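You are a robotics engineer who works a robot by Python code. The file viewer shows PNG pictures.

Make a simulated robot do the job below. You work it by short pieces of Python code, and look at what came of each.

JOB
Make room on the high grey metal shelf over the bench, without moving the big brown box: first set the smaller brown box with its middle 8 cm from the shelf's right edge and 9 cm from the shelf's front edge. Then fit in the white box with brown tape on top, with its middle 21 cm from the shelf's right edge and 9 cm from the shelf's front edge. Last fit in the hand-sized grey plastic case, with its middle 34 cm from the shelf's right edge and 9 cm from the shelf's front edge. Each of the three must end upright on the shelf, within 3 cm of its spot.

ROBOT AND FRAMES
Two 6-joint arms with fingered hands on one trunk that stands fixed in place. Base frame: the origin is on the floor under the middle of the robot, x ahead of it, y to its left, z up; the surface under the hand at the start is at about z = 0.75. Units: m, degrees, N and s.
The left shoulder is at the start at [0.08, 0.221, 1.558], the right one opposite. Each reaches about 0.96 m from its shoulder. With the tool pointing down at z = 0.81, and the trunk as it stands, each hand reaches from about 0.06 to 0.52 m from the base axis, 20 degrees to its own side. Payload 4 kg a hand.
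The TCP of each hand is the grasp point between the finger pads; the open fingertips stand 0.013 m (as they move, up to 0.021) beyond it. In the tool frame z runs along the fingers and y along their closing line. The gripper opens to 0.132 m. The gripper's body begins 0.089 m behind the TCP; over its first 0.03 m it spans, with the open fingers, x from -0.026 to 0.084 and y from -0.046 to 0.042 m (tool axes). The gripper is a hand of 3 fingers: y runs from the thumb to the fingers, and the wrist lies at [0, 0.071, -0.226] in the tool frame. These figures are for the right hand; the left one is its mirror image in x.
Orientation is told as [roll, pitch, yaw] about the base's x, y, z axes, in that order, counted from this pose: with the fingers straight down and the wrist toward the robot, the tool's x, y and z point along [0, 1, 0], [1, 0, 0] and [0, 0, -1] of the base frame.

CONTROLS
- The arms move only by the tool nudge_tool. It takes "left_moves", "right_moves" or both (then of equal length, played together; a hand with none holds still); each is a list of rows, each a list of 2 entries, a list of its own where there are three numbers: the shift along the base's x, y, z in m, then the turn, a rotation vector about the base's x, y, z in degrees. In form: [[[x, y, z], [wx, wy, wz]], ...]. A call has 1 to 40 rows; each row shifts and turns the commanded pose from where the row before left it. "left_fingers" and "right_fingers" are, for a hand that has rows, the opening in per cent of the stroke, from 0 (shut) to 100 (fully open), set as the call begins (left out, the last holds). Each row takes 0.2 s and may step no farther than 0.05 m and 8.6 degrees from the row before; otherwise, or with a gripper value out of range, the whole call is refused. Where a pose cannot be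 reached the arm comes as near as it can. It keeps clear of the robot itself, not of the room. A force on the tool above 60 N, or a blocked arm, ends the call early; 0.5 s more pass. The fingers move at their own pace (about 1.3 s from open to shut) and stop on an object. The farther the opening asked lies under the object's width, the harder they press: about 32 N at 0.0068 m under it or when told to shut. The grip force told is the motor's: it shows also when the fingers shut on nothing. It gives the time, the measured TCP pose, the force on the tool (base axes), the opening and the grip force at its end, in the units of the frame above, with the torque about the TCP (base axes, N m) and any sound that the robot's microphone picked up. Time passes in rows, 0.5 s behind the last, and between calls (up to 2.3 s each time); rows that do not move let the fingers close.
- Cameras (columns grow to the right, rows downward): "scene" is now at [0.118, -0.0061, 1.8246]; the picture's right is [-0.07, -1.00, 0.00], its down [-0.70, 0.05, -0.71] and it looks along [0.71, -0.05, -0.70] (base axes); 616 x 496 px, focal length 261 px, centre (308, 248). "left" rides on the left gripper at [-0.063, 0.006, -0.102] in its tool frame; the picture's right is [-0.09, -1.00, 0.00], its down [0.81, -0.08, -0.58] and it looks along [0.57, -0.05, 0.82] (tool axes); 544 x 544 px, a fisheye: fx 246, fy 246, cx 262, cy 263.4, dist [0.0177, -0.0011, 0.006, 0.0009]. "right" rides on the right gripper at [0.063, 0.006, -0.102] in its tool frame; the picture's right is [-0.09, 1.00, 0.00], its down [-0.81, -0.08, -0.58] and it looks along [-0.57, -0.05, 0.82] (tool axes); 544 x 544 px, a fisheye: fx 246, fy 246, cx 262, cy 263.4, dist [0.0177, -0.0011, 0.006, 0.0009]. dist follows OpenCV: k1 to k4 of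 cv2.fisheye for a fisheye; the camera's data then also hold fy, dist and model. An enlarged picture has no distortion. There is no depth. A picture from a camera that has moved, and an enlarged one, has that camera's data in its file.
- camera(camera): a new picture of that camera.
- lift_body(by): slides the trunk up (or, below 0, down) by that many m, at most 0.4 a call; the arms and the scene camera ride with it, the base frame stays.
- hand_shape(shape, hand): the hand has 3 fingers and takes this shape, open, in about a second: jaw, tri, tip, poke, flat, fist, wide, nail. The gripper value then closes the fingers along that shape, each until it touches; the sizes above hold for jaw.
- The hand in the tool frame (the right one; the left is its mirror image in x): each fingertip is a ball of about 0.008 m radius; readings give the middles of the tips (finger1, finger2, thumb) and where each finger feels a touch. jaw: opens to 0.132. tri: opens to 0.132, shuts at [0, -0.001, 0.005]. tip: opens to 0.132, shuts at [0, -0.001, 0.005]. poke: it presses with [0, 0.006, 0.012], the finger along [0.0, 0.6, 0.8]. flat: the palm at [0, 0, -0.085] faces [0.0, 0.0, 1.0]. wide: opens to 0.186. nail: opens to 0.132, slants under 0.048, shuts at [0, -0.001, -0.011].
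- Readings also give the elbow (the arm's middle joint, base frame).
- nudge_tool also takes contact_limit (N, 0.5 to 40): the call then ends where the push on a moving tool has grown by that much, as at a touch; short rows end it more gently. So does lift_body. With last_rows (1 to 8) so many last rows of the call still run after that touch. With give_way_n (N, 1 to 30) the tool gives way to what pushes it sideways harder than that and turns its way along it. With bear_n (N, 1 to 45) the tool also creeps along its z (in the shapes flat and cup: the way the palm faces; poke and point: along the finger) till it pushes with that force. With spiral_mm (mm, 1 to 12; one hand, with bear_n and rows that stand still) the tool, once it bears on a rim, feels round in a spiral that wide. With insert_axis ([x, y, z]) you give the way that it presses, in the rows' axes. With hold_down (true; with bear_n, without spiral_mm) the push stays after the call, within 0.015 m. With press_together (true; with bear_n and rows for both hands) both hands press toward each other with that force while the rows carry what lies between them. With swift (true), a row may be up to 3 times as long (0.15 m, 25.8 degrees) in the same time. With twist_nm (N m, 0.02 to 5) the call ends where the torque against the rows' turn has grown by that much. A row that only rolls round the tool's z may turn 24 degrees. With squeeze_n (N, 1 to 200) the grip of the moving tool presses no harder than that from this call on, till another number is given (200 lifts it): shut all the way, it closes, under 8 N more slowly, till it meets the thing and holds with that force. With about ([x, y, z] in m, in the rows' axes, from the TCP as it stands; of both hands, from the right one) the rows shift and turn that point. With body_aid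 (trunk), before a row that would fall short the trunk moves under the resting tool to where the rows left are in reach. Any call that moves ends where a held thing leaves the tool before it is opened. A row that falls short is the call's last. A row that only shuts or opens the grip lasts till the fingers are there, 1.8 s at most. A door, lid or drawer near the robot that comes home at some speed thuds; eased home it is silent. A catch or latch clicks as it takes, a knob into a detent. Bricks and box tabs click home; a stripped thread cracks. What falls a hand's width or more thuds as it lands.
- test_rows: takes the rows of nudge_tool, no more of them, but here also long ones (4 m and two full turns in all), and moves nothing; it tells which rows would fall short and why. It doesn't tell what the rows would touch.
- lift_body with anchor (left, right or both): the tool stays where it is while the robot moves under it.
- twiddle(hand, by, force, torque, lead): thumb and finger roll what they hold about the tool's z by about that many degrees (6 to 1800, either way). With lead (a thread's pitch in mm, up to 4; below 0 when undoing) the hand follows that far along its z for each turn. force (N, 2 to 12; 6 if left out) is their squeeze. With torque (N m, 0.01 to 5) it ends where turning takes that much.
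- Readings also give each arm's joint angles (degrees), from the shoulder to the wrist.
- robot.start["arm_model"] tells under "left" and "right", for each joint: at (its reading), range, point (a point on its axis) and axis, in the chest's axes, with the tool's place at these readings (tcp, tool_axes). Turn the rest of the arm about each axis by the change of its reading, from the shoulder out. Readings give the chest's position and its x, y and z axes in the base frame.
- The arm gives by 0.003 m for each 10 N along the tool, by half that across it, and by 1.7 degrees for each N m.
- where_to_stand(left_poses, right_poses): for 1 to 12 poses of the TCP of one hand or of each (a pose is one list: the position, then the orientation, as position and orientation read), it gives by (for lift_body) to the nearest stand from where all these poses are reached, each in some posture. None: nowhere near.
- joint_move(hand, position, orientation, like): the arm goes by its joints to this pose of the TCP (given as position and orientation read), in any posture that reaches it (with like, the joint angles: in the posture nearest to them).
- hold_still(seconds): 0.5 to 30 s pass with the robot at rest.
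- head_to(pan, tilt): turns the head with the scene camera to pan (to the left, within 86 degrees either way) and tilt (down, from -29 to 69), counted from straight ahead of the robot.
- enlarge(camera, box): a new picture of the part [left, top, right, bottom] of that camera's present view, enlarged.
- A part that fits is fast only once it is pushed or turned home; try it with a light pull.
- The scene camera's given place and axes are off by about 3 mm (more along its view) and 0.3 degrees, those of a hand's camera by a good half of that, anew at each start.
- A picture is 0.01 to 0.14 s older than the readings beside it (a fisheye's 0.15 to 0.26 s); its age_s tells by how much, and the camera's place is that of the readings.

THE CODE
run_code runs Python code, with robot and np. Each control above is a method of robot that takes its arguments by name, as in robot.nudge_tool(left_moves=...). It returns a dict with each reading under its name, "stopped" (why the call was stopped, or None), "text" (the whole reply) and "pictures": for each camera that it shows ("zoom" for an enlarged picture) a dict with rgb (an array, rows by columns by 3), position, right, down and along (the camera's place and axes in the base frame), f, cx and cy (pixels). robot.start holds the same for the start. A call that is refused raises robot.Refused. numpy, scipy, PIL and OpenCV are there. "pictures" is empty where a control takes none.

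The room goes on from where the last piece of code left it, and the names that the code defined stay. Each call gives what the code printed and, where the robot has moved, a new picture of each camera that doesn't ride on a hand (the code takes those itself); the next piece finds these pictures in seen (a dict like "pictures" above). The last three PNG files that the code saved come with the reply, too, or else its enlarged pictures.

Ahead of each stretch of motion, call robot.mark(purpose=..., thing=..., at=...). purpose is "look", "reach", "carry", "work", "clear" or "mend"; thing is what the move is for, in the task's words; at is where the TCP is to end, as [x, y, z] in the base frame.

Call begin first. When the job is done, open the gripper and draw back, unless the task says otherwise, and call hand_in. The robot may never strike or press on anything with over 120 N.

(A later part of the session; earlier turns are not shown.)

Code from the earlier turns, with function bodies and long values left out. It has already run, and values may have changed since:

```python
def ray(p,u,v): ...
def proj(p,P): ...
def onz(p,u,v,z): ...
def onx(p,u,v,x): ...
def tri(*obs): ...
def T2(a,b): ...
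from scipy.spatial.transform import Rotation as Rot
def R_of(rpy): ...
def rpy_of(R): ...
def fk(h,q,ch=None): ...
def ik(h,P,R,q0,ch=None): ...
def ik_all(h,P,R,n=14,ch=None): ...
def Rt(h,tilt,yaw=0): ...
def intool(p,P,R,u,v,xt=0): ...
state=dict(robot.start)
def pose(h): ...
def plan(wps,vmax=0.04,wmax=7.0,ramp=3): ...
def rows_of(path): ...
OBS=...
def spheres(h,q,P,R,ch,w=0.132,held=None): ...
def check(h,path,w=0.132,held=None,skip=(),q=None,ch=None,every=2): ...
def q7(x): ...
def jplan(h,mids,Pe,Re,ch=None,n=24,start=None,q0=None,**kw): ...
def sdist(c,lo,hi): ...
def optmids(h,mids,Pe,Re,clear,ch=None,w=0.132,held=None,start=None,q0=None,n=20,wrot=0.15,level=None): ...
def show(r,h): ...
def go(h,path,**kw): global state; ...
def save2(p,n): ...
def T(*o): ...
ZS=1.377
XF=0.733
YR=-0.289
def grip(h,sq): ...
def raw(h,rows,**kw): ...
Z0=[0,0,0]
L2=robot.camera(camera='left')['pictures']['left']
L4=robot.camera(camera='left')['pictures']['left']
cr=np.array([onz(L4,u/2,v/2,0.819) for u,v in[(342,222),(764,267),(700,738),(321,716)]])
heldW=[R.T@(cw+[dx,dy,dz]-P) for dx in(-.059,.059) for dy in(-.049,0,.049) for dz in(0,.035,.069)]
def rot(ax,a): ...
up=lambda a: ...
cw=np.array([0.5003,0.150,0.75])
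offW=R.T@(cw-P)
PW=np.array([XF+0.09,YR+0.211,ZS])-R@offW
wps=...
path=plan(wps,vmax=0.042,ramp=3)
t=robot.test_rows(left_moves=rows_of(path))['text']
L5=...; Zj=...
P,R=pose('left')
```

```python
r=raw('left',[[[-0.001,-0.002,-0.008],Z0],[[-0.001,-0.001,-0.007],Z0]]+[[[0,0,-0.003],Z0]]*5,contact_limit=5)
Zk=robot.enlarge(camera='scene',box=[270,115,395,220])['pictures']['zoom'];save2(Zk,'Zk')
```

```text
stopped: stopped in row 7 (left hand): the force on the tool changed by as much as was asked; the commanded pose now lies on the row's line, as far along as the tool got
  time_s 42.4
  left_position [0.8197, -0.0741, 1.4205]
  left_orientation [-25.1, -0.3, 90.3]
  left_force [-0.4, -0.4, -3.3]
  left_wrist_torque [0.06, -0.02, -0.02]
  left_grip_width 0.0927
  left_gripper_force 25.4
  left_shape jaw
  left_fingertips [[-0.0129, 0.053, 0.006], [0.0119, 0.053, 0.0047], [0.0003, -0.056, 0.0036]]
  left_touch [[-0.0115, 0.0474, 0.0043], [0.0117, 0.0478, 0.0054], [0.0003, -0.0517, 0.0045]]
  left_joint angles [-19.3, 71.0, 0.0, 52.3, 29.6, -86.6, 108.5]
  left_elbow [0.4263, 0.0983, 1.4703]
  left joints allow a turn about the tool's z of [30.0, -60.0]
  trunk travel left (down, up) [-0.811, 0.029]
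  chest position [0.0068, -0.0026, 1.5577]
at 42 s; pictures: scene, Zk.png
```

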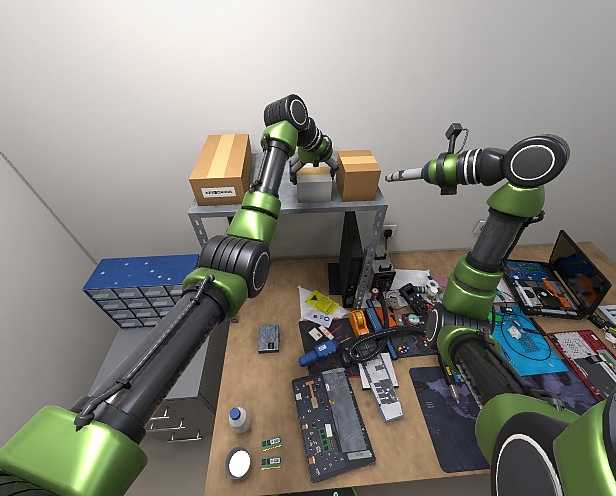

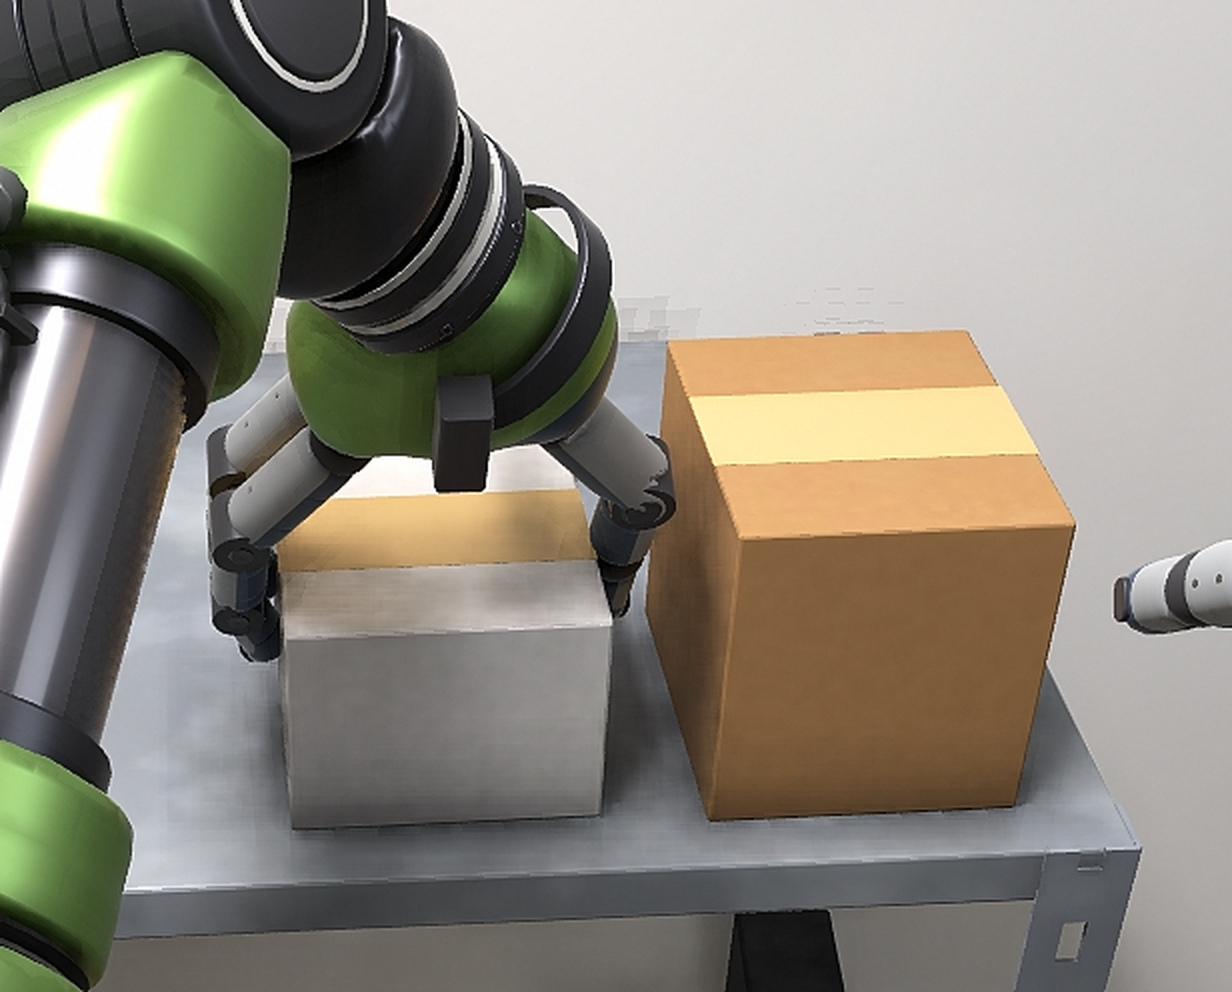

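```python
ZS=1.370
OBS['shelf']=([0.731,-0.296,1.34],[1.11,0.296,ZS]);OBS['big']=([0.765,0.124,ZS],[1.07,0.272,1.462]);OBS['brown']=([0.756,-0.259,ZS],[0.886,-0.157,1.47]);OBS['white']=([0.762,-0.126,ZS],[0.88,-0.027,1.44])
P,R=pose('left')
out=P+[-0.035,0.006,0.068]
path=plan([(P,R),(P+[-0.012,0.001,0.035],R),(out,up(3)@R)],vmax=0.028,ramp=2)
robot.mark(purpose='clear',thing='white box with brown tape',at=out.round(3).tolist())
r=raw('left',[[[0,0,-0.001],Z0],[Z0,Z0]],left_fingers=83)
print(r.get('left_touch'))
if r['stopped'] is None and r['left_grip_width']>0.104: r=go('left',path)
L6=robot.camera(camera='left')['pictures']['left'];save2(L6,'L6')
Zl=robot.enlarge(camera='scene',box=[205,305,305,490])['pictures']['zoom'];save2(Zl,'Zl')
```

```text
stopped: None
  time_s 44.6
  left_position [0.8162, -0.0719, 1.4216]
  left_orientation [-25.3, 0.1, 90.2]
  left_force [0.4, 0.4, 0.0]
  left_wrist_torque [0.01, -0.01, 0.06]
  left_grip_width 0.1086
  left_gripper_force 0.0
  left_shape jaw
  left_fingertips [[-0.0118, 0.0619, 0.0046], [0.0125, 0.0623, 0.0055], [-0.0007, -0.0638, 0.0036]]
  left_joint angles [-19.2, 70.6, 0.0, 53.1, 29.8, -86.8, 108.6]
  left_elbow [0.4262, 0.0996, 1.469]
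  left joints allow a turn about the tool's z of [30.0, -60.0]
  trunk travel left (down, up) [-0.811, 0.029]
  chest position [0.0054, -0.0027, 1.5583]
None
stopped: None
  time_s 46.0
  left_position [0.7826, -0.0692, 1.4889]
  left_orientation [-28.0, 0.1, 90.2]
  left_force [0.7, -0.4, -0.1]
  left_wrist_torque [-0.01, 0.0, 0.01]
  left_grip_width 0.1086
  left_gripper_force 0.0
  left_shape jaw
  left_fingertips [[-0.0118, 0.0619, 0.0046], [0.0125, 0.0623, 0.0055], [-0.0007, -0.0638, 0.0036]]
  left_joint angles [-20.2, 70.5, 0.0, 65.9, 28.7, -95.7, 113.7]
  left_elbow [0.4232, 0.0939, 1.4688]
  left joints allow a turn about the tool's z of [60.0, -60.0]
  trunk travel left (down, up) [-0.811, 0.029]
  chest position [0.0052, -0.0027, 1.5583]
at 46 s; pictures: scene, L6.png, Zl.png
```

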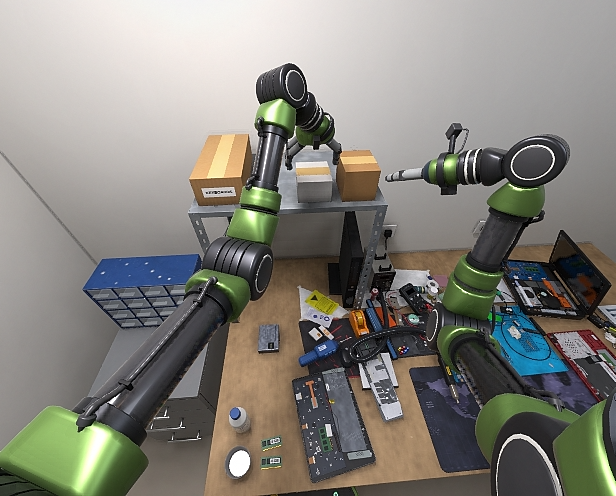

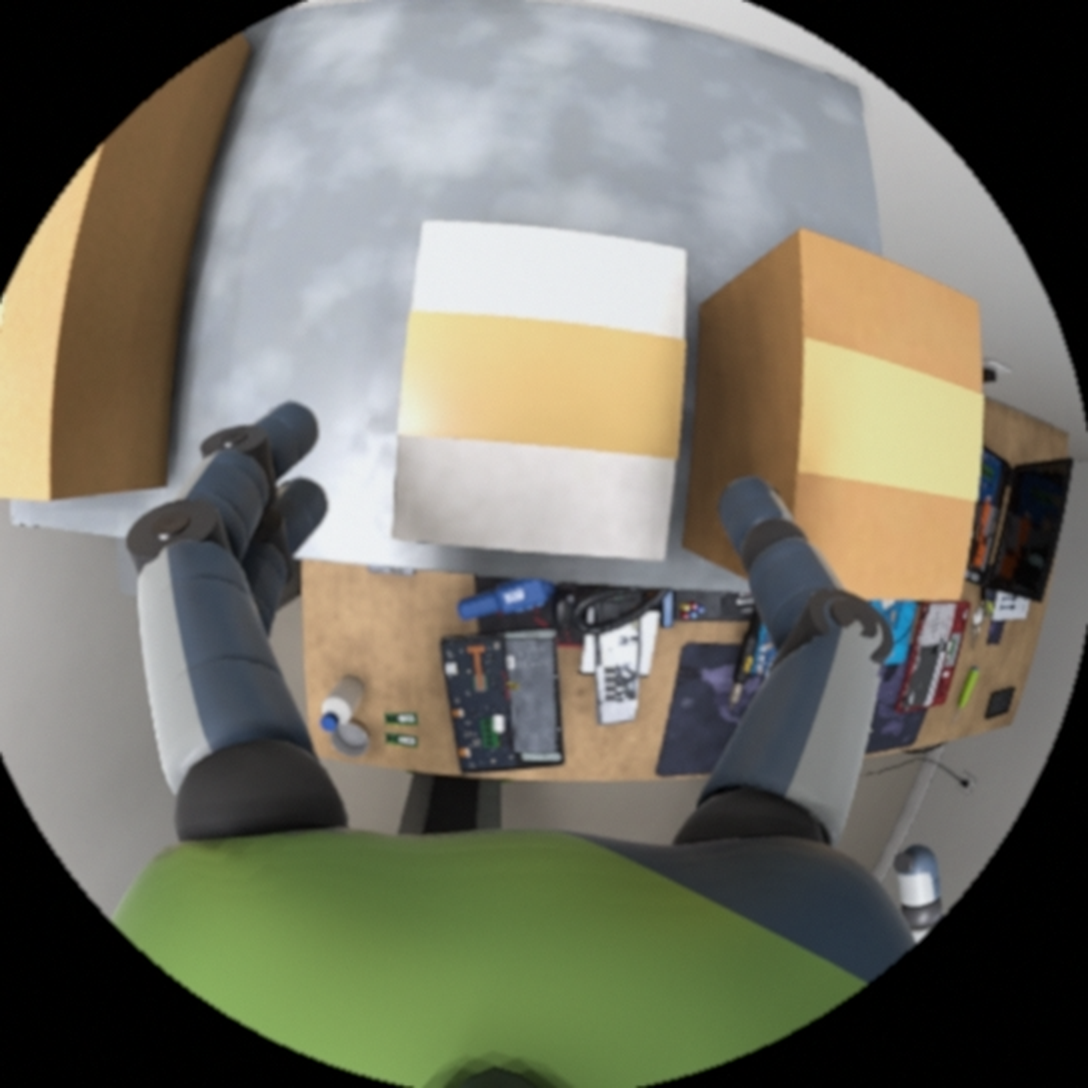

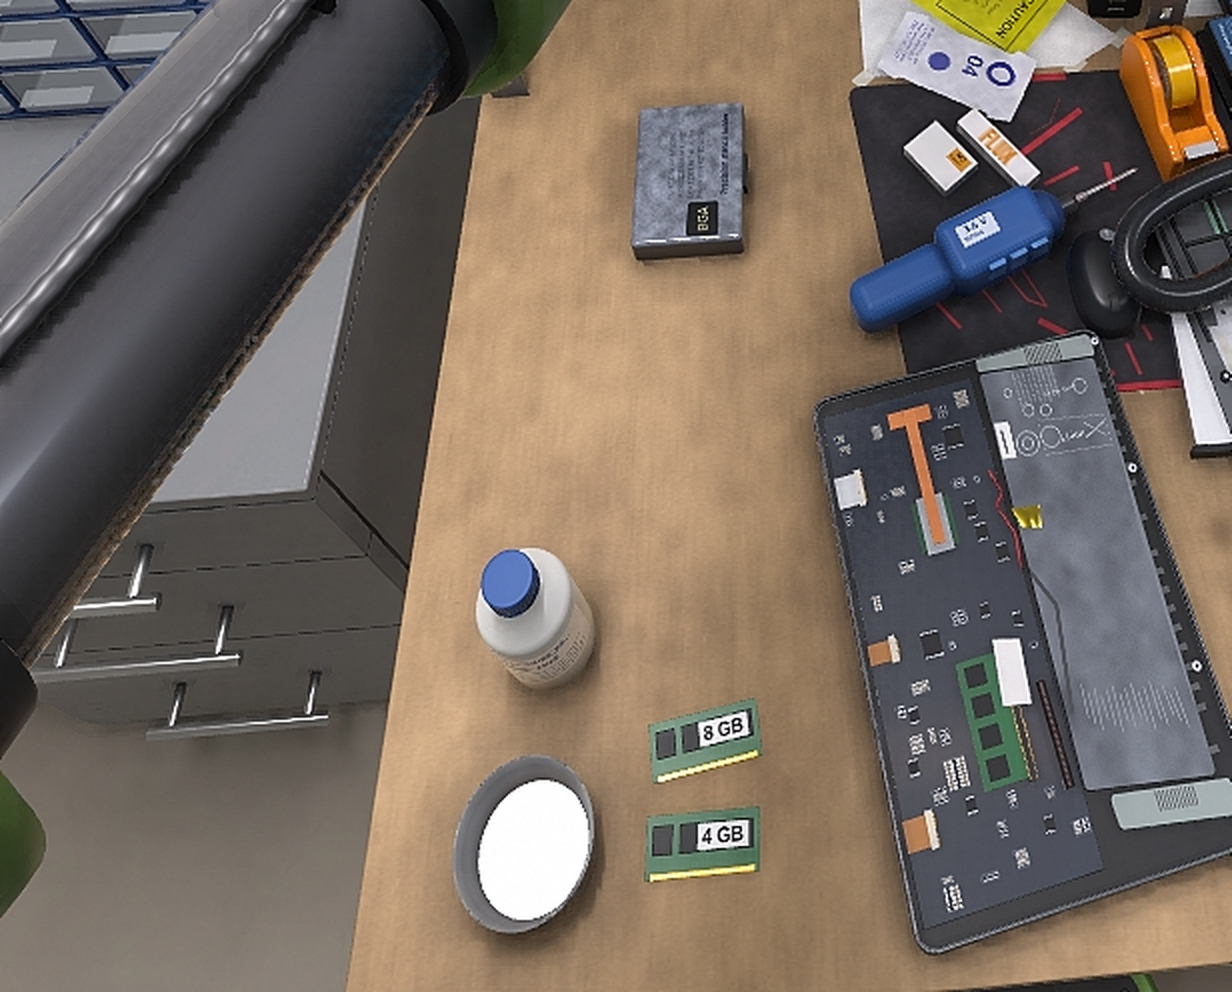

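```python
wc=np.array([onz(L6,u/2,v/2,1.439) for u,v in[(424,221),(686,249),(665,558),(393,538)]]);print('white',wc,wc.mean(0))
print('shelf BR',onz(L6,859/2,87/2,ZS),'right edge',onz(L6,882/2,250/2,ZS),'front',[onz(L6,u/2,v/2,ZS) for u,v in[(10,523),(300,559),(560,580),(740,592)]])
print('big',onz(L6,166/2,486/2,ZS),onz(L6,50/2,500/2,1.458),'brown',onz(L6,685/2,548/2,ZS),onz(L6,700/2,305/2,ZS),onz(L6,801/2,228/2,1.468))
print('case',[onz(Zl,u/2,v/2,0.777) for u,v in[(640,107),(743,103),(743,239),(631,246)]])
TC=18
GC=np.array([0.613,0.1215,0.770]);AC=GC+[-0.004,0,0.07];DZ=0.06
P,R=pose('left')
wps=[(P,R),((0.70,-0.03,1.49),Rt('left',36,3)),((0.635,0.02,1.40),Rt('left',38,5)),((0.615,0.085,1.15),Rt('left',28,2)),(AC+[0,0,DZ],Rt('left',TC))]
path=plan(wps,vmax=0.044,ramp=3)
print(len(path));q=check('left',path,w=0.108)
print(robot.test_rows(left_moves=rows_of(path))['text'])
ch=np.array(state['chest position'])-[0,0,DZ]
print([[q.round() for q in ik_all('left',P_,Rt('left',TC),6,ch) if q[5]<0] for P_ in[GC,(0.795,0.049,1.39),(0.79,0.049,1.44)]])
```

```text
white [[ 0.8785 -0.0262  1.439 ]
 [ 0.8797 -0.1243  1.439 ]
 [ 0.7621 -0.1249  1.439 ]
 [ 0.7615 -0.0269  1.439 ]] [ 0.8205 -0.0755  1.439 ]
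shelf BR [ 1.1028 -0.2914  1.37  ] right edge [ 0.9576 -0.2892  1.37  ] front [array([0.7334, 0.2875, 1.37  ]), array([0.7345, 0.0379, 1.37  ]), array([ 0.7356, -0.0966,  1.37  ]), array([ 0.7348, -0.1969,  1.37  ])]
big [0.7672 0.1267 1.37  ] [0.7666 0.1253 1.458 ] brown [ 0.7566 -0.1603  1.37  ] [ 0.8848 -0.1578  1.37  ] [ 0.8849 -0.1577  1.468 ]
case [array([0.7089, 0.163 , 0.777 ]), array([0.7062, 0.0788, 0.777 ]), array([0.5918, 0.0781, 0.777 ]), array([0.5927, 0.1631, 0.777 ])]
21
0 [ 0.7826 -0.0692  1.4889] [-20.  71.  64.  29. -95. 113.] err 0.0000
2 [ 0.7495 -0.0551  1.4897] [-20.  64.  80.  27. -99. 115.] err 0.0000
4 [ 0.6822 -0.0189  1.4831] [ -21.   54.  103.   25. -107.  119.] err 0.0000
6 [0.6402 0.0127 1.4189] [ -19.   40.  116.   24. -106.  118.] err 0.0000
8 [0.6267 0.0402 1.341 ] [ -16.   29.  120.   26. -101.  114.] err 0.0000
10 [0.6201 0.0618 1.2602] [-13.  20. 118.  30. -95. 108.] err 0.0000
12 [0.6161 0.0795 1.1783] [-10.  15. 111.  33. -89. 102.] err 0.0000
14 [0.613  0.0948 1.0959] [ -7.  11. 103.  36. -83.  95.] err 0.0000
16 [0.6105 0.108  1.013 ] [ -5.  10.  91.  39. -77.  87.] err 0.0000
18 [0.6092 0.1179 0.9358] [ -4.  12.  76.  41. -71.  79.] err 0.0000
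20 [0.609  0.1215 0.9   ] [ -3.  14.  67.  43. -68.  75.] err 0.0000
{'shelf': (0.08, 'th', 7), 'big': (0.101, 'f2', 4), 'brown': (0.019, 'th', 0), 'white': (0.032, 'f1', 0), 'case': (0.105, 'f1', 20)}
every row is in reach
left fingertips at the last pose, as now bent (base frame): [[0.623, 0.186, 0.898], [0.6, 0.186, 0.891], [0.611, 0.059, 0.895]]
[[array([ -3.,  21.,   0.,  44.,  49., -57.,  62.])], [array([  -9.,   71.,    0.,   59.,   38., -102.,  110.])], [array([  -9.,   76.,    0.,   57.,   38., -105.,  112.])]]
at 46 s; pictures: scene
```

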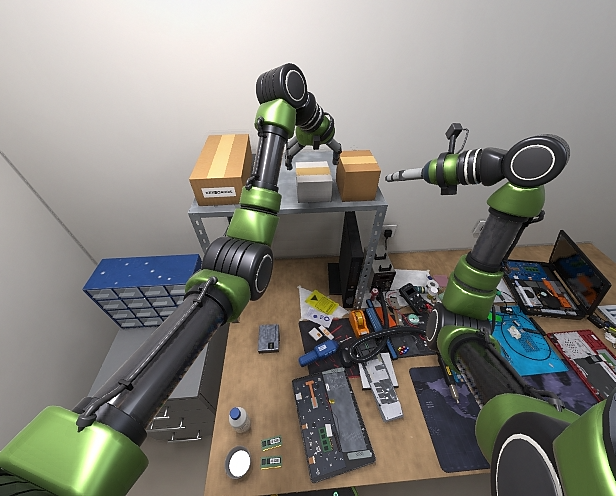

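```python
DZ=0.05
wps[-1]=(AC+[0,0,DZ],Rt('left',TC));path=plan(wps,vmax=0.044,ramp=3)
robot.mark(purpose='reach',thing='grey plastic case',at=GC.tolist())
r=go('left',path)
if r['stopped'] is None:
    r=robot.lift_body(by=-DZ);state.update({k:v for k,v in r.items() if k!='pictures'});show(r,'left');print(r['right_position'])
L7=robot.camera(camera='left')['pictures']['left'];save2(L7,'L7')
```

```text
stopped: None
  time_s 51.3
  left_position [0.6085, 0.1245, 0.8892]
  left_orientation [-18.0, -0.2, 90.1]
  left_force [1.0, 0.4, -0.7]
  left_wrist_torque [-0.01, -0.01, 0.02]
  left_grip_width 0.1086
  left_gripper_force 0.1
  left_shape jaw
  left_fingertips [[-0.0118, 0.0619, 0.0046], [0.0125, 0.0623, 0.0055], [-0.0007, -0.0638, 0.0036]]
  left_joint angles [-3.4, 13.8, 0.0, 66.0, 43.0, -66.4, 73.6]
  left_elbow [0.2064, 0.2146, 1.203]
  left joints allow a turn about the tool's z of [270.0, -60.0]
  trunk travel left (down, up) [-0.811, 0.029]
  chest position [0.0048, -0.0006, 1.558]
stopped: None
  time_s 52.7
  left_position [0.6083, 0.1242, 0.8381]
  left_orientation [-18.0, -0.2, 90.1]
  left_force [-0.3, -0.2, -0.7]
  left_wrist_torque [-0.03, -0.03, 0.0]
  left_grip_width 0.1086
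  left_gripper_force 0.0
  left_shape jaw
  left_fingertips [[-0.0118, 0.0619, 0.0046], [0.0125, 0.0623, 0.0055], [-0.0007, -0.0638, 0.0036]]
  left_joint angles [-3.4, 14.0, 0.0, 65.8, 43.1, -66.3, 73.5]
  left_elbow [0.2064, 0.2115, 1.1532]
  trunk travel left (down, up) [-0.761, 0.079]
  chest position [0.0041, -0.0018, 1.5092]
[0.6481, -0.3127, 1.4595]
at 53 s; pictures: scene, L7.png
```

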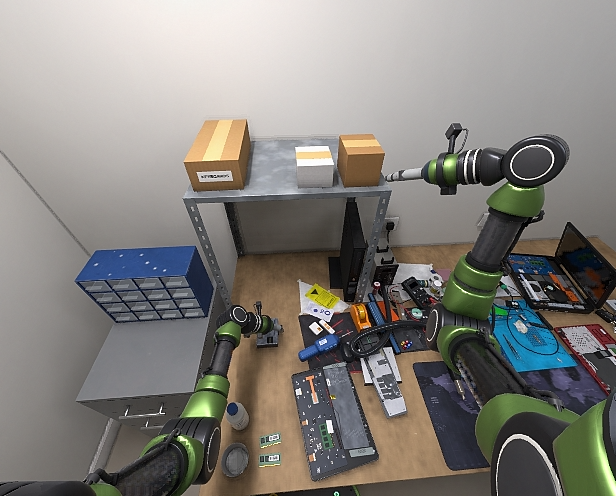

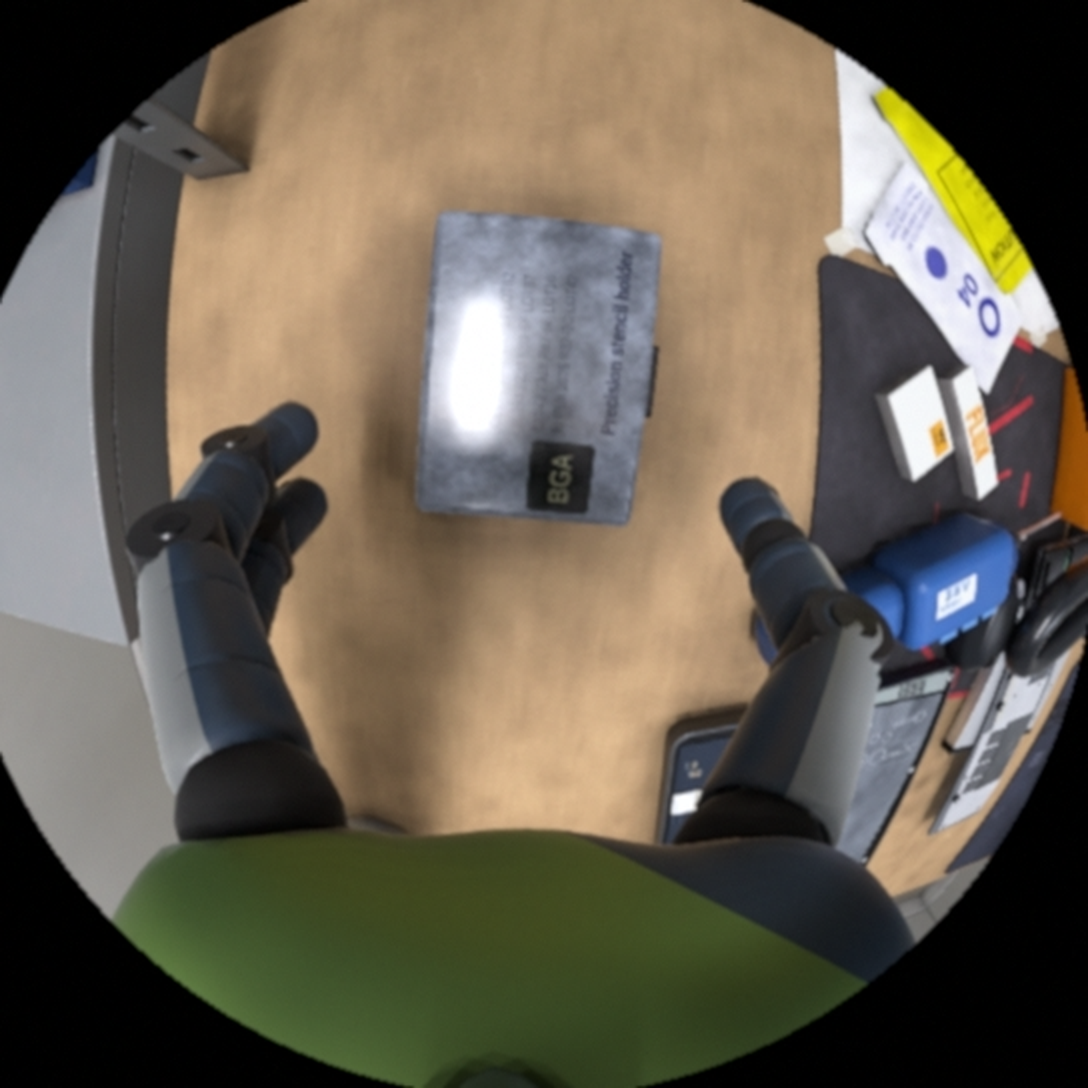

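```python
for a,b in[((594,447),(656,217)),((588,514),(653,268)),((527,509),(603,261)),((532,441),(606,211))]: print(T((L7,*a),(L2,*b)))
for z in(0.775,0.777):
    cc=np.array([onz(L7,u/2,v/2,z) for u,v in[(439,210),(663,233),(628,526),(416,511)]]);print(cc,cc.mean(0))
print('latch',onz(L7,658/2,347/2,0.768),onz(L7,651/2,416/2,0.768))
print('post',T((L7,249,170),(L2,364,56)))
```

```text
(array([0.615 , 0.0966, 0.7779]), [0.0, 0.0])
(array([0.589 , 0.096 , 0.7761]), [0.0006, 0.0006])
(array([0.5888, 0.1193, 0.7753]), [0.0005, 0.0005])
(array([0.6148, 0.1196, 0.7756]), [0.0003, 0.0003])
[[0.6988 0.1608 0.775 ]
 [0.6994 0.078  0.775 ]
 [0.585  0.0786 0.775 ]
 [0.5844 0.1613 0.775 ]] [0.6419 0.1197 0.775 ]
[[0.6981 0.1604 0.777 ]
 [0.6987 0.0786 0.777 ]
 [0.5856 0.0792 0.777 ]
 [0.585  0.161  0.777 ]] [0.6418 0.1198 0.777 ]
latch [0.6556 0.074  0.768 ] [0.6283 0.0736 0.768 ]
post (array([0.7347, 0.2609, 0.746 ]), [0.0009, 0.0009])
at 53 s; pictures: none, as the robot has not moved
```

```python
GC=np.array([0.614,0.1205,0.7695])
path=plan([pose('left'),(GC,Rt('left',TC))],vmax=0.02,ramp=1)
r=go('left',path,contact_limit=5)
L8=robot.camera(camera='left')['pictures']['left'];save2(L8,'L8')
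im=L8['rgb'].astype(float);s=[im[int(v),int(u)].round() for u,v in[proj(L8,(0.642+dx,0.12+dy,0.776)) for dx in(-.05,.05) for dy in(-.034,.034)]];print(s)
if r['stopped'] is None and np.linalg.norm(r['left_force'])<4 and not any(r.get('left_touch') or []) and all(x[2]>0.95*x[0] for x in s) and abs(r['left_position'][2]-GC[2])<0.002: r=grip('left',25)
L9=robot.camera(camera='left')['pictures']['left'];save2(L9,'L9')
```

```text
stopped: None
  time_s 56.1
  left_position [0.6152, 0.122, 0.7709]
  left_orientation [-18.0, -0.2, 90.1]
  left_force [0.0, 0.2, 0.0]
  left_wrist_torque [0.0, -0.01, -0.02]
  left_grip_width 0.1086
  left_gripper_force 0.0
  left_shape jaw
  left_fingertips [[-0.0118, 0.0619, 0.0046], [0.0125, 0.0623, 0.0055], [-0.0007, -0.0638, 0.0036]]
  left_joint angles [-3.5, 21.9, 0.0, 41.3, 49.9, -54.7, 59.9]
  left_elbow [0.2547, 0.2109, 1.1736]
  left joints allow a turn about the tool's z of [40.0, -60.0]
  trunk travel left (down, up) [-0.761, 0.079]
  chest position [0.0059, -0.0011, 1.5075]
[array([73., 75., 84.]), array([55., 60., 65.]), array([111., 118., 132.]), array([164., 171., 192.])]
stopped: None
  time_s 57.8
  left_position [0.6149, 0.1207, 0.7705]
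  left_orientation [-17.8, -0.2, 90.0]
  left_force [-0.2, 0.0, 0.9]
  left_mean force [-0.1, 0.11, 0.0]
  left_wrist_torque [0.03, -0.02, 0.0]
  left_grip_width 0.0783
  left_gripper_force 25.0
  left_shape jaw
  left_fingertips [[-0.0116, 0.0475, 0.0051], [0.0116, 0.0472, 0.0049], [0.0002, -0.0492, 0.004]]
  left_touch [[-0.0113, 0.0425, 0.0047], [0.0121, 0.0415, 0.0053], [-0.0001, -0.0434, 0.0043]]
  left_joint angles [-3.6, 22.0, 0.0, 41.1, 50.0, -54.6, 59.8]
  left_elbow [0.2547, 0.2109, 1.1736]
  left joints allow a turn about the tool's z of [40.0, -60.0]
  trunk travel left (down, up) [-0.761, 0.079]
  chest position [0.0059, -0.0012, 1.5075]
at 58 s; pictures: scene, L8.png, L9.png
```

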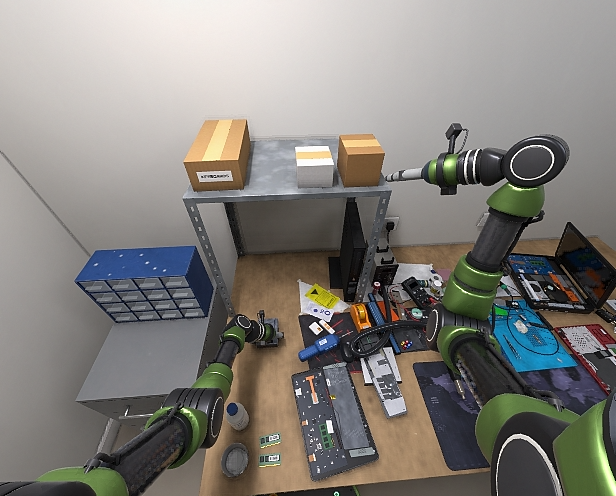

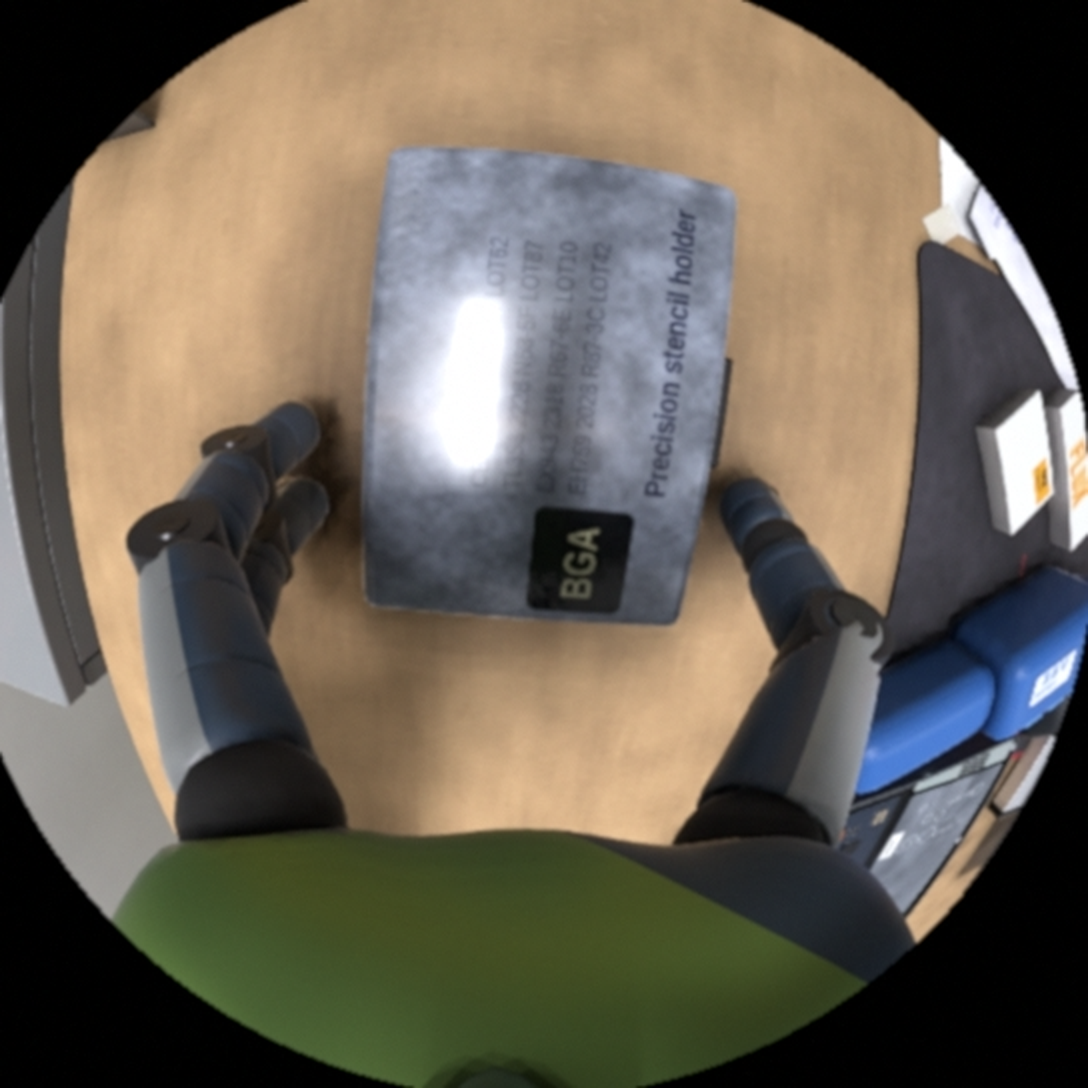

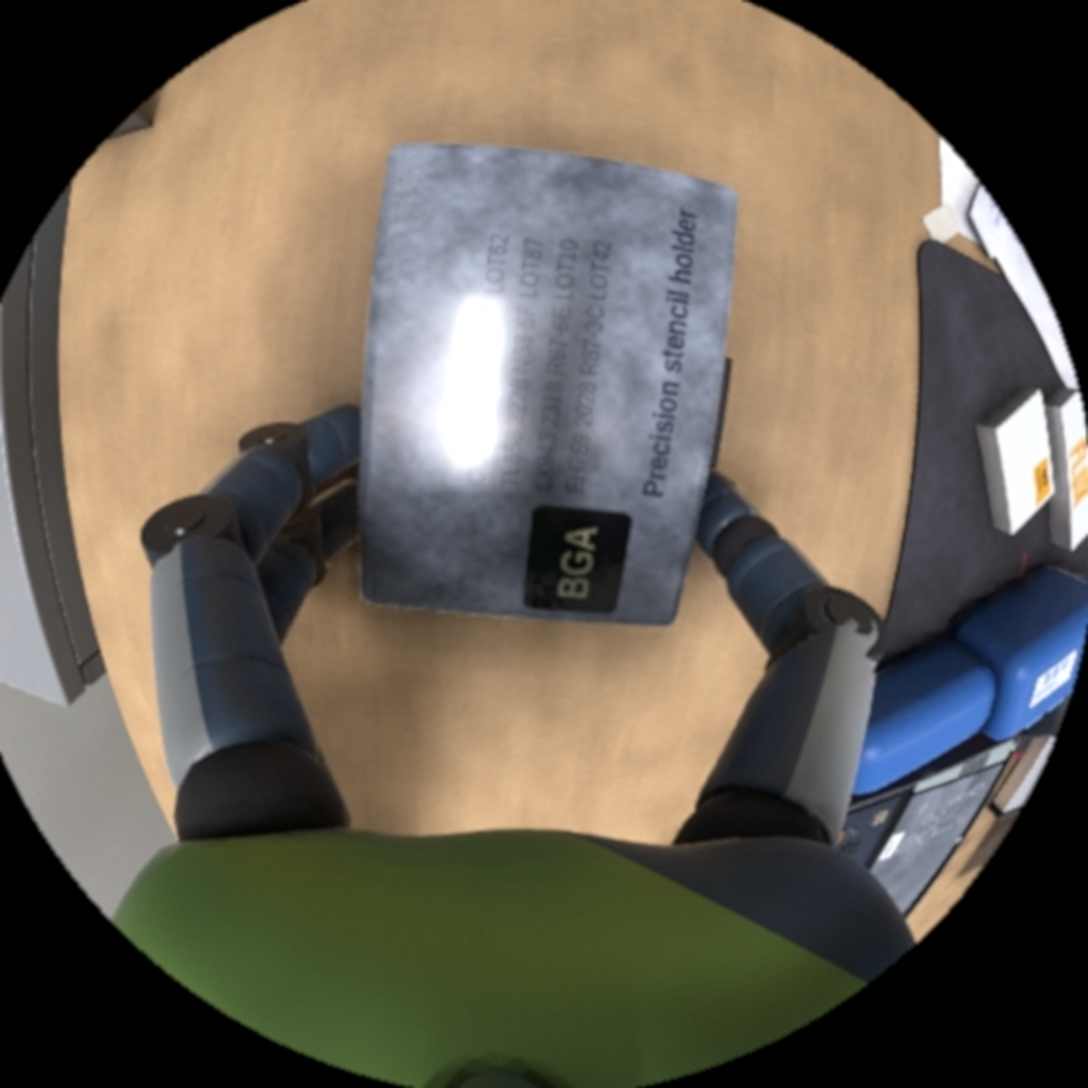

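```python
P,R=pose('left')
cc=np.array([0.642,0.1199,0.75]);offC=R.T@(cc-P)
heldC=[R.T@(cc+[dx,dy,dz]-P) for dx in(-.057,.057) for dy in(-.045,0,.041) for dz in(0,.026)]
PC=np.array([0.734+0.09,0.049,ZS])-R@offC;print(PC)
hov=PC+[-0.012,0,0.05]
wps=[(P,R),(P+[-0.002,0,0.05],R),((0.60,0.10,1.08),rot('z',4)@up(4)@R),((0.598,0.065,1.32),rot('z',14)@up(17)@R),((0.635,0.05,1.425),rot('z',12)@up(19)@R),((0.72,0.049,1.45),rot('z',3)@up(8)@R),(hov,R)]
path=plan(wps,vmax=0.042,ramp=3)
print(len(path));check('left',path,w=0.084,held=heldC,skip=('case',))
print([round(float(min(sdist(p+r_@h_,*OBS['shelf']) for h_ in heldC)),3) for p,r_ in path[12:]])
print(robot.test_rows(left_moves=rows_of(path+[(PC,R)]))['text'])
```

```text
[0.7969 0.0498 1.3905]
24
0 [0.6149 0.1207 0.7705] [ -4.  23.  40.  50. -55.  60.] err 0.0000
2 [0.6135 0.1207 0.8052] [ -4.  18.  54.  46. -61.  68.] err 0.0000
4 [0.6098 0.119  0.8803] [ -4.  13.  74.  41. -71.  79.] err 0.0000
6 [0.6049 0.1127 0.9608] [ -5.  11.  90.  38. -80.  90.] err 0.0000
8 [0.601  0.1042 1.0413] [ -7.  11. 103.  36. -87.  99.] err 0.0000
10 [0.5994 0.0951 1.1217] [ -9.  15. 112.  33. -94. 108.] err 0.0000
12 [0.5986 0.0834 1.2019] [-12.  19. 120.  27. -98. 116.] err 0.0000
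14 [0.5981 0.0707 1.2819] [ -16.   26.  125.   21. -104.  121.] err 0.0000
16 [0.6039 0.0587 1.3614] [ -18.   37.  125.   19. -112.  124.] err 0.0000
18 [0.6422 0.0498 1.43  ] [ -17.   49.  115.   22. -114.  124.] err 0.0000
20 [0.7165 0.049  1.4499] [ -11.   62.   90.   35. -112.  121.] err 0.0000
22 [0.7738 0.0496 1.4437] [  -9.   72.   65.   38. -107.  114.] err 0.0000
23 [0.7849 0.0498 1.4405] [  -9.   75.   60.   38. -106.  113.] err 0.0000
{'shelf': (0.032, 'held', 16), 'postL': (0.101, 'held', 0), 'big': (0.015, 'f1', 22), 'bench': (0.0, 'f1', 0), 'white': (0.018, 'th', 23), 'bottle': (0.112, 'fore', 0)}
[0.126, 0.086, 0.054, 0.04, 0.032, 0.042, 0.067, 0.074, 0.067, 0.056, 0.053, 0.05]
every row is in reach
left fingertips at the last pose, as now bent (base frame): [[0.809, 0.096, 1.389], [0.786, 0.096, 1.382], [0.797, 0.0, 1.387]]
at 58 s; pictures: scene
```

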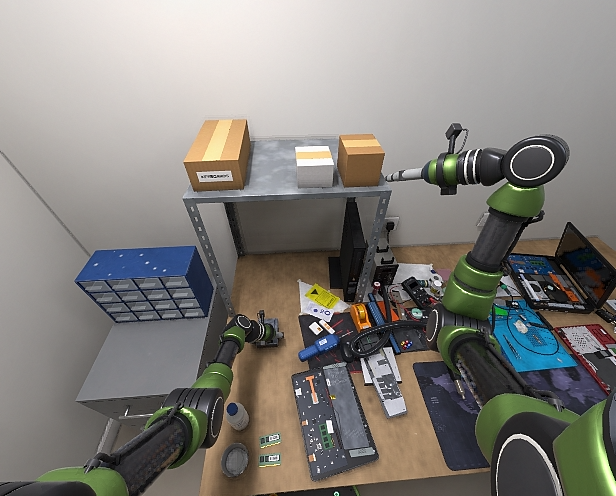

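```python
ch=np.array(state['chest position'])+[0,0,0.05]
def cpath(P1,R1): return plan([(P1,R1),((0.592,0.10,1.08),rot('z',3)@up(3)@R),((0.59,0.065,1.32),rot('z',12)@up(17)@R),((0.63,0.048,1.428),rot('z',10)@up(20)@R),((0.72,0.046,1.452),rot('z',2)@up(8)@R),(hov+[0,-0.001,0],R)],vmax=0.042,ramp=3)
path=cpath(P+[0,0,0.05],R)
check('left',path,w=0.084,held=heldC,skip=('case',),ch=ch,every=2)
print([round(float(min(sdist(p+r_@h_,*OBS['shelf']) for h_ in heldC)),3) for p,r_ in path[11:]])
robot.mark(purpose='carry',thing='grey plastic case',at=PC.round(3).tolist())
r=robot.lift_body(by=0.05);state.update({k:v for k,v in r.items() if k!='pictures'});show(r,'left')
L10=robot.camera(camera='left')['pictures']['left']
diff=np.abs(L10['rgb'][250:310,255:325].astype(float).mean(2)-L9['rgb'][250:310,255:325].astype(float).mean(2)).mean();print('label change',diff)
path=cpath(*pose('left'))
t=robot.test_rows(left_moves=rows_of(path))['text'];print(t)
if r['stopped'] is None and 'every row' in t and r['left_grip_width']>0.075 and all(r['left_touch']) and diff<20:
    r=go('left',path)
L11=robot.camera(camera='left')['pictures']['left'];save2(L11,'L11')
Zm=robot.enlarge(camera='scene',box=[215,115,345,220])['pictures']['zoom'];save2(Zm,'Zm')
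```

```text
0 [0.6149 0.1207 0.8205] [ -4.  23.  40.  50. -55.  60.] err 0.0000
2 [0.6105 0.1189 0.8548] [ -4.  17.  55.  46. -61.  68.] err 0.0000
4 [0.6019 0.1139 0.9293] [ -5.  11.  76.  41. -70.  80.] err 0.0000
6 [0.5949 0.107  1.0096] [ -6.   9.  92.  38. -79.  91.] err 0.0000
8 [0.5919 0.0989 1.09  ] [ -7.  10. 104.  35. -87. 100.] err 0.0000
10 [0.5908 0.0885 1.1702] [-10.  12. 114.  31. -91. 108.] err 0.0000
12 [0.5902 0.076  1.2501] [-14.  17. 123.  25. -96. 115.] err 0.0000
14 [0.5904 0.0634 1.33  ] [ -17.   24.  127.   21. -103.  120.] err 0.0000
16 [0.6132 0.051  1.4061] [ -18.   36.  124.   21. -109.  121.] err 0.0000
18 [0.6781 0.0464 1.4467] [ -14.   50.  106.   30. -110.  120.] err 0.0000
20 [0.7515 0.0468 1.4493] [ -10.   62.   78.   37. -107.  115.] err 0.0000
22 [0.7849 0.0488 1.4405] [  -9.   69.   63.   38. -104.  111.] err 0.0000
{'shelf': (0.04, 'held', 15), 'postL': (0.101, 'held', 0), 'big': (0.016, 'f1', 22), 'bench': (0.05, 'f1', 0), 'white': (0.016, 'th', 20)}
[0.122, 0.085, 0.058, 0.047, 0.04, 0.051, 0.073, 0.077, 0.069, 0.057, 0.053, 0.05]
stopped: None
  time_s 59.2
  left_position [0.6146, 0.1214, 0.8192]
  left_orientation [-17.8, -0.2, 90.0]
  left_force [-0.7, -0.3, -2.1]
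  left_wrist_torque [0.02, 0.08, -0.02]
  left_grip_width 0.0767
  left_gripper_force 24.9
  left_shape jaw
  left_fingertips [[-0.0116, 0.0475, 0.0051], [0.0116, 0.0472, 0.0049], [0.0002, -0.0492, 0.004]]
  left_touch [[-0.0109, 0.0421, 0.0051], [0.0122, 0.0418, 0.0053], [0.0002, -0.0432, 0.0038]]
  left_joint angles [-3.6, 21.8, 0.0, 41.8, 49.7, -55.0, 60.3]
  left_elbow [0.2551, 0.2102, 1.2217]
  trunk travel left (down, up) [-0.811, 0.029]
  chest position [0.0055, -0.0014, 1.5565]
label change 9.957142857142857
every row is in reach
left fingertips at the last pose, as now bent (base frame): [[0.798, 0.096, 1.441], [0.775, 0.096, 1.433], [0.786, 0.0, 1.438]]
stopped: None
  time_s 64.9
  left_position [0.7852, 0.0488, 1.4409]
  left_orientation [-18.1, 0.0, 89.7]
  left_force [0.4, 0.9, -2.5]
  left_wrist_torque [0.01, 0.03, -0.01]
  left_grip_width 0.0766
  left_gripper_force 25.6
  left_shape jaw
  left_fingertips [[-0.0116, 0.0475, 0.0051], [0.0116, 0.0472, 0.0049], [0.0005, -0.0475, 0.0034]]
  left_touch [[-0.0109, 0.0417, 0.0052], [0.0117, 0.0417, 0.0051], [0.0002, -0.0427, 0.0046]]
  left_joint angles [-9.1, 68.0, 0.0, 65.4, 38.3, -104.6, 111.8]
  left_elbow [0.4372, 0.1647, 1.4514]
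  left joints allow a turn about the tool's z of [20.0, -70.0]
  trunk travel left (down, up) [-0.811, 0.029]
  chest position [0.0071, -0.0018, 1.5554]
at 65 s; pictures: scene, L11.png, Zm.png
```

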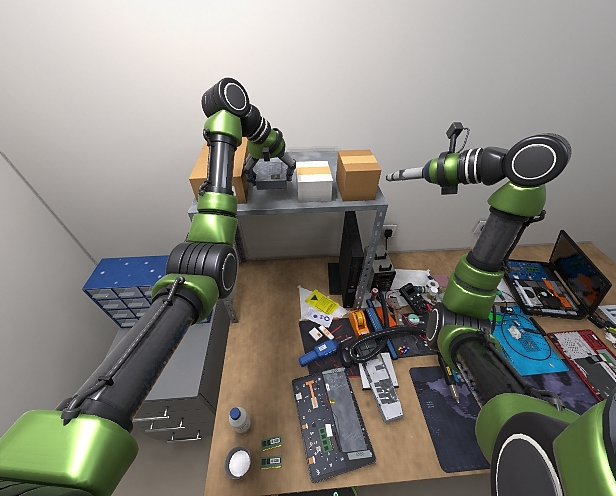

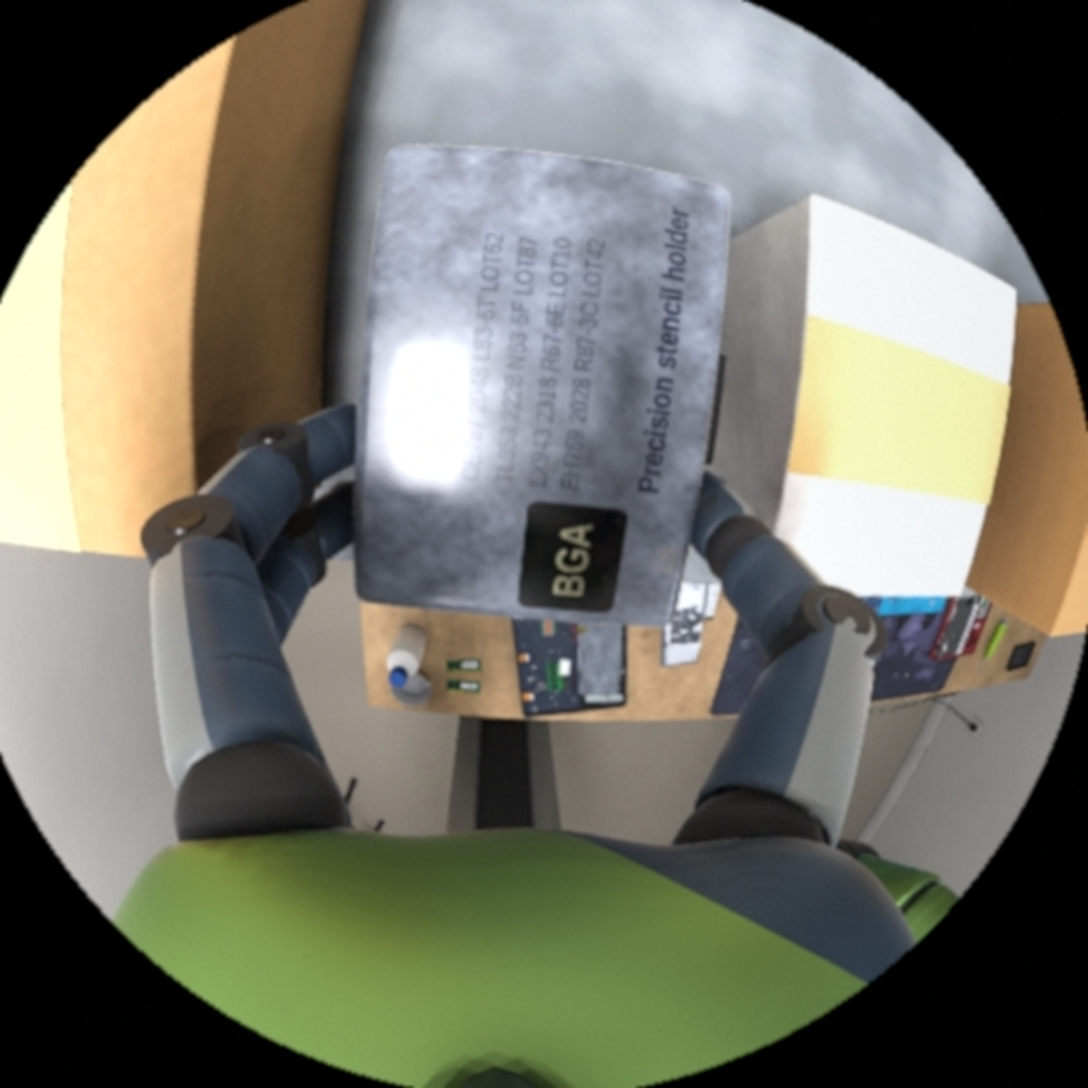

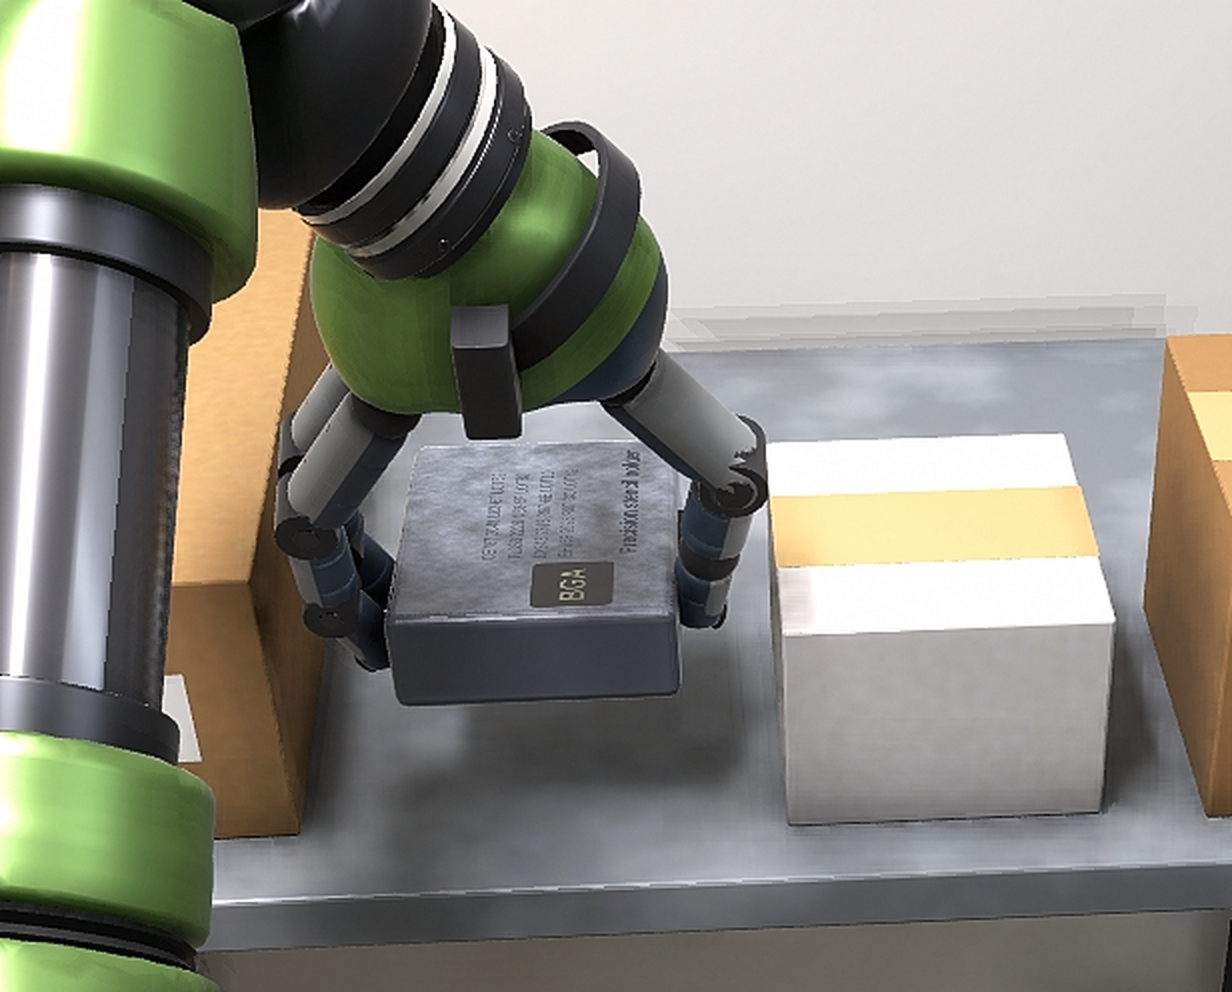

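```python
P,R=pose('left')
for n,uv,xt in[('thumb knuckle',(766,450),0),('thumb hinge',(768,490),0.012),('f1 kn',(279,440),-0.012),('f2 kn',(274,535),0.02)]:
    t_=intool(Zm,P,R,uv[0]/2,uv[1]/2,xt);print(n,t_,P+R@t_)
print('scene: big',onz(Zm,298/2,834/2,ZS),'white',onz(Zm,789/2,825/2,ZS),onz(Zm,785/2,634/2,1.439))
print('hand: big',[onz(L11,u/2,v/2,1.458) for u,v in[(193,480),(193,300)]],'white',[onz(L11,u/2,v/2,1.439) for u,v in[(812,194),(787,473)]])
```

```text
thumb knuckle [ 0.     -0.0721 -0.0609] [ 0.7659 -0.0232  1.4988]
thumb hinge [ 0.012  -0.0721 -0.0579] [ 0.7554 -0.0232  1.4922]
f1 kn [-0.012   0.0634 -0.0588] [0.7787 0.1123 1.5005]
f2 kn [ 0.02    0.064  -0.0555] [0.7493 0.113  1.4874]
scene: big [0.7771 0.1285 1.37  ] white [ 0.7704 -0.0264  1.37  ] [ 0.769 -0.027  1.439]
hand: big [array([0.7881, 0.1268, 1.458 ]), array([0.8303, 0.1267, 1.458 ])] white [array([ 0.8781, -0.0248,  1.439 ]), array([ 0.7977, -0.0251,  1.439 ])]
at 65 s; pictures: none, as the robot has not moved
```

```python
r=raw('left',[[[0.003,0.003,-0.01],Z0],[[0.004,0.002,-0.014],Z0],[[0.003,0,-0.013],Z0],[[0.002,0,-0.008],Z0]]+[[[0,0,-0.003],Z0]]*4,contact_limit=5)
L12=robot.camera(camera='left')['pictures']['left'];save2(L12,'L12')
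Zn=robot.enlarge(camera='scene',box=[215,115,345,220])['pictures']['zoom'];save2(Zn,'Zn')
```

```text
stopped: stopped in row 8 (left hand): the force on the tool changed by as much as was asked; the commanded pose now lies on the row's line, as far along as the tool got
  time_s 68.3
  left_position [0.7961, 0.0541, 1.3892]
  left_orientation [-18.3, -0.3, 89.7]
  left_force [0.2, 0.2, -0.2]
  left_wrist_torque [0.09, -0.02, -0.04]
  left_grip_width 0.0766
  left_gripper_force 25.3
  left_shape jaw
  left_fingertips [[-0.0116, 0.0475, 0.0051], [0.0116, 0.0472, 0.0049], [0.0005, -0.0475, 0.0034]]
  left_touch [[-0.0106, 0.0415, 0.0044], [0.0126, 0.0421, 0.005], [0.0003, -0.0433, 0.0037]]
  left_joint angles [-8.5, 64.0, 0.0, 63.9, 37.5, -100.7, 107.8]
  left_elbow [0.4317, 0.1709, 1.4268]
  left joints allow a turn about the tool's z of [30.0, -70.0]
  trunk travel left (down, up) [-0.809, 0.031]
  chest position [0.0068, -0.0018, 1.5553]
at 68 s; pictures: scene, L12.png, Zn.png
```

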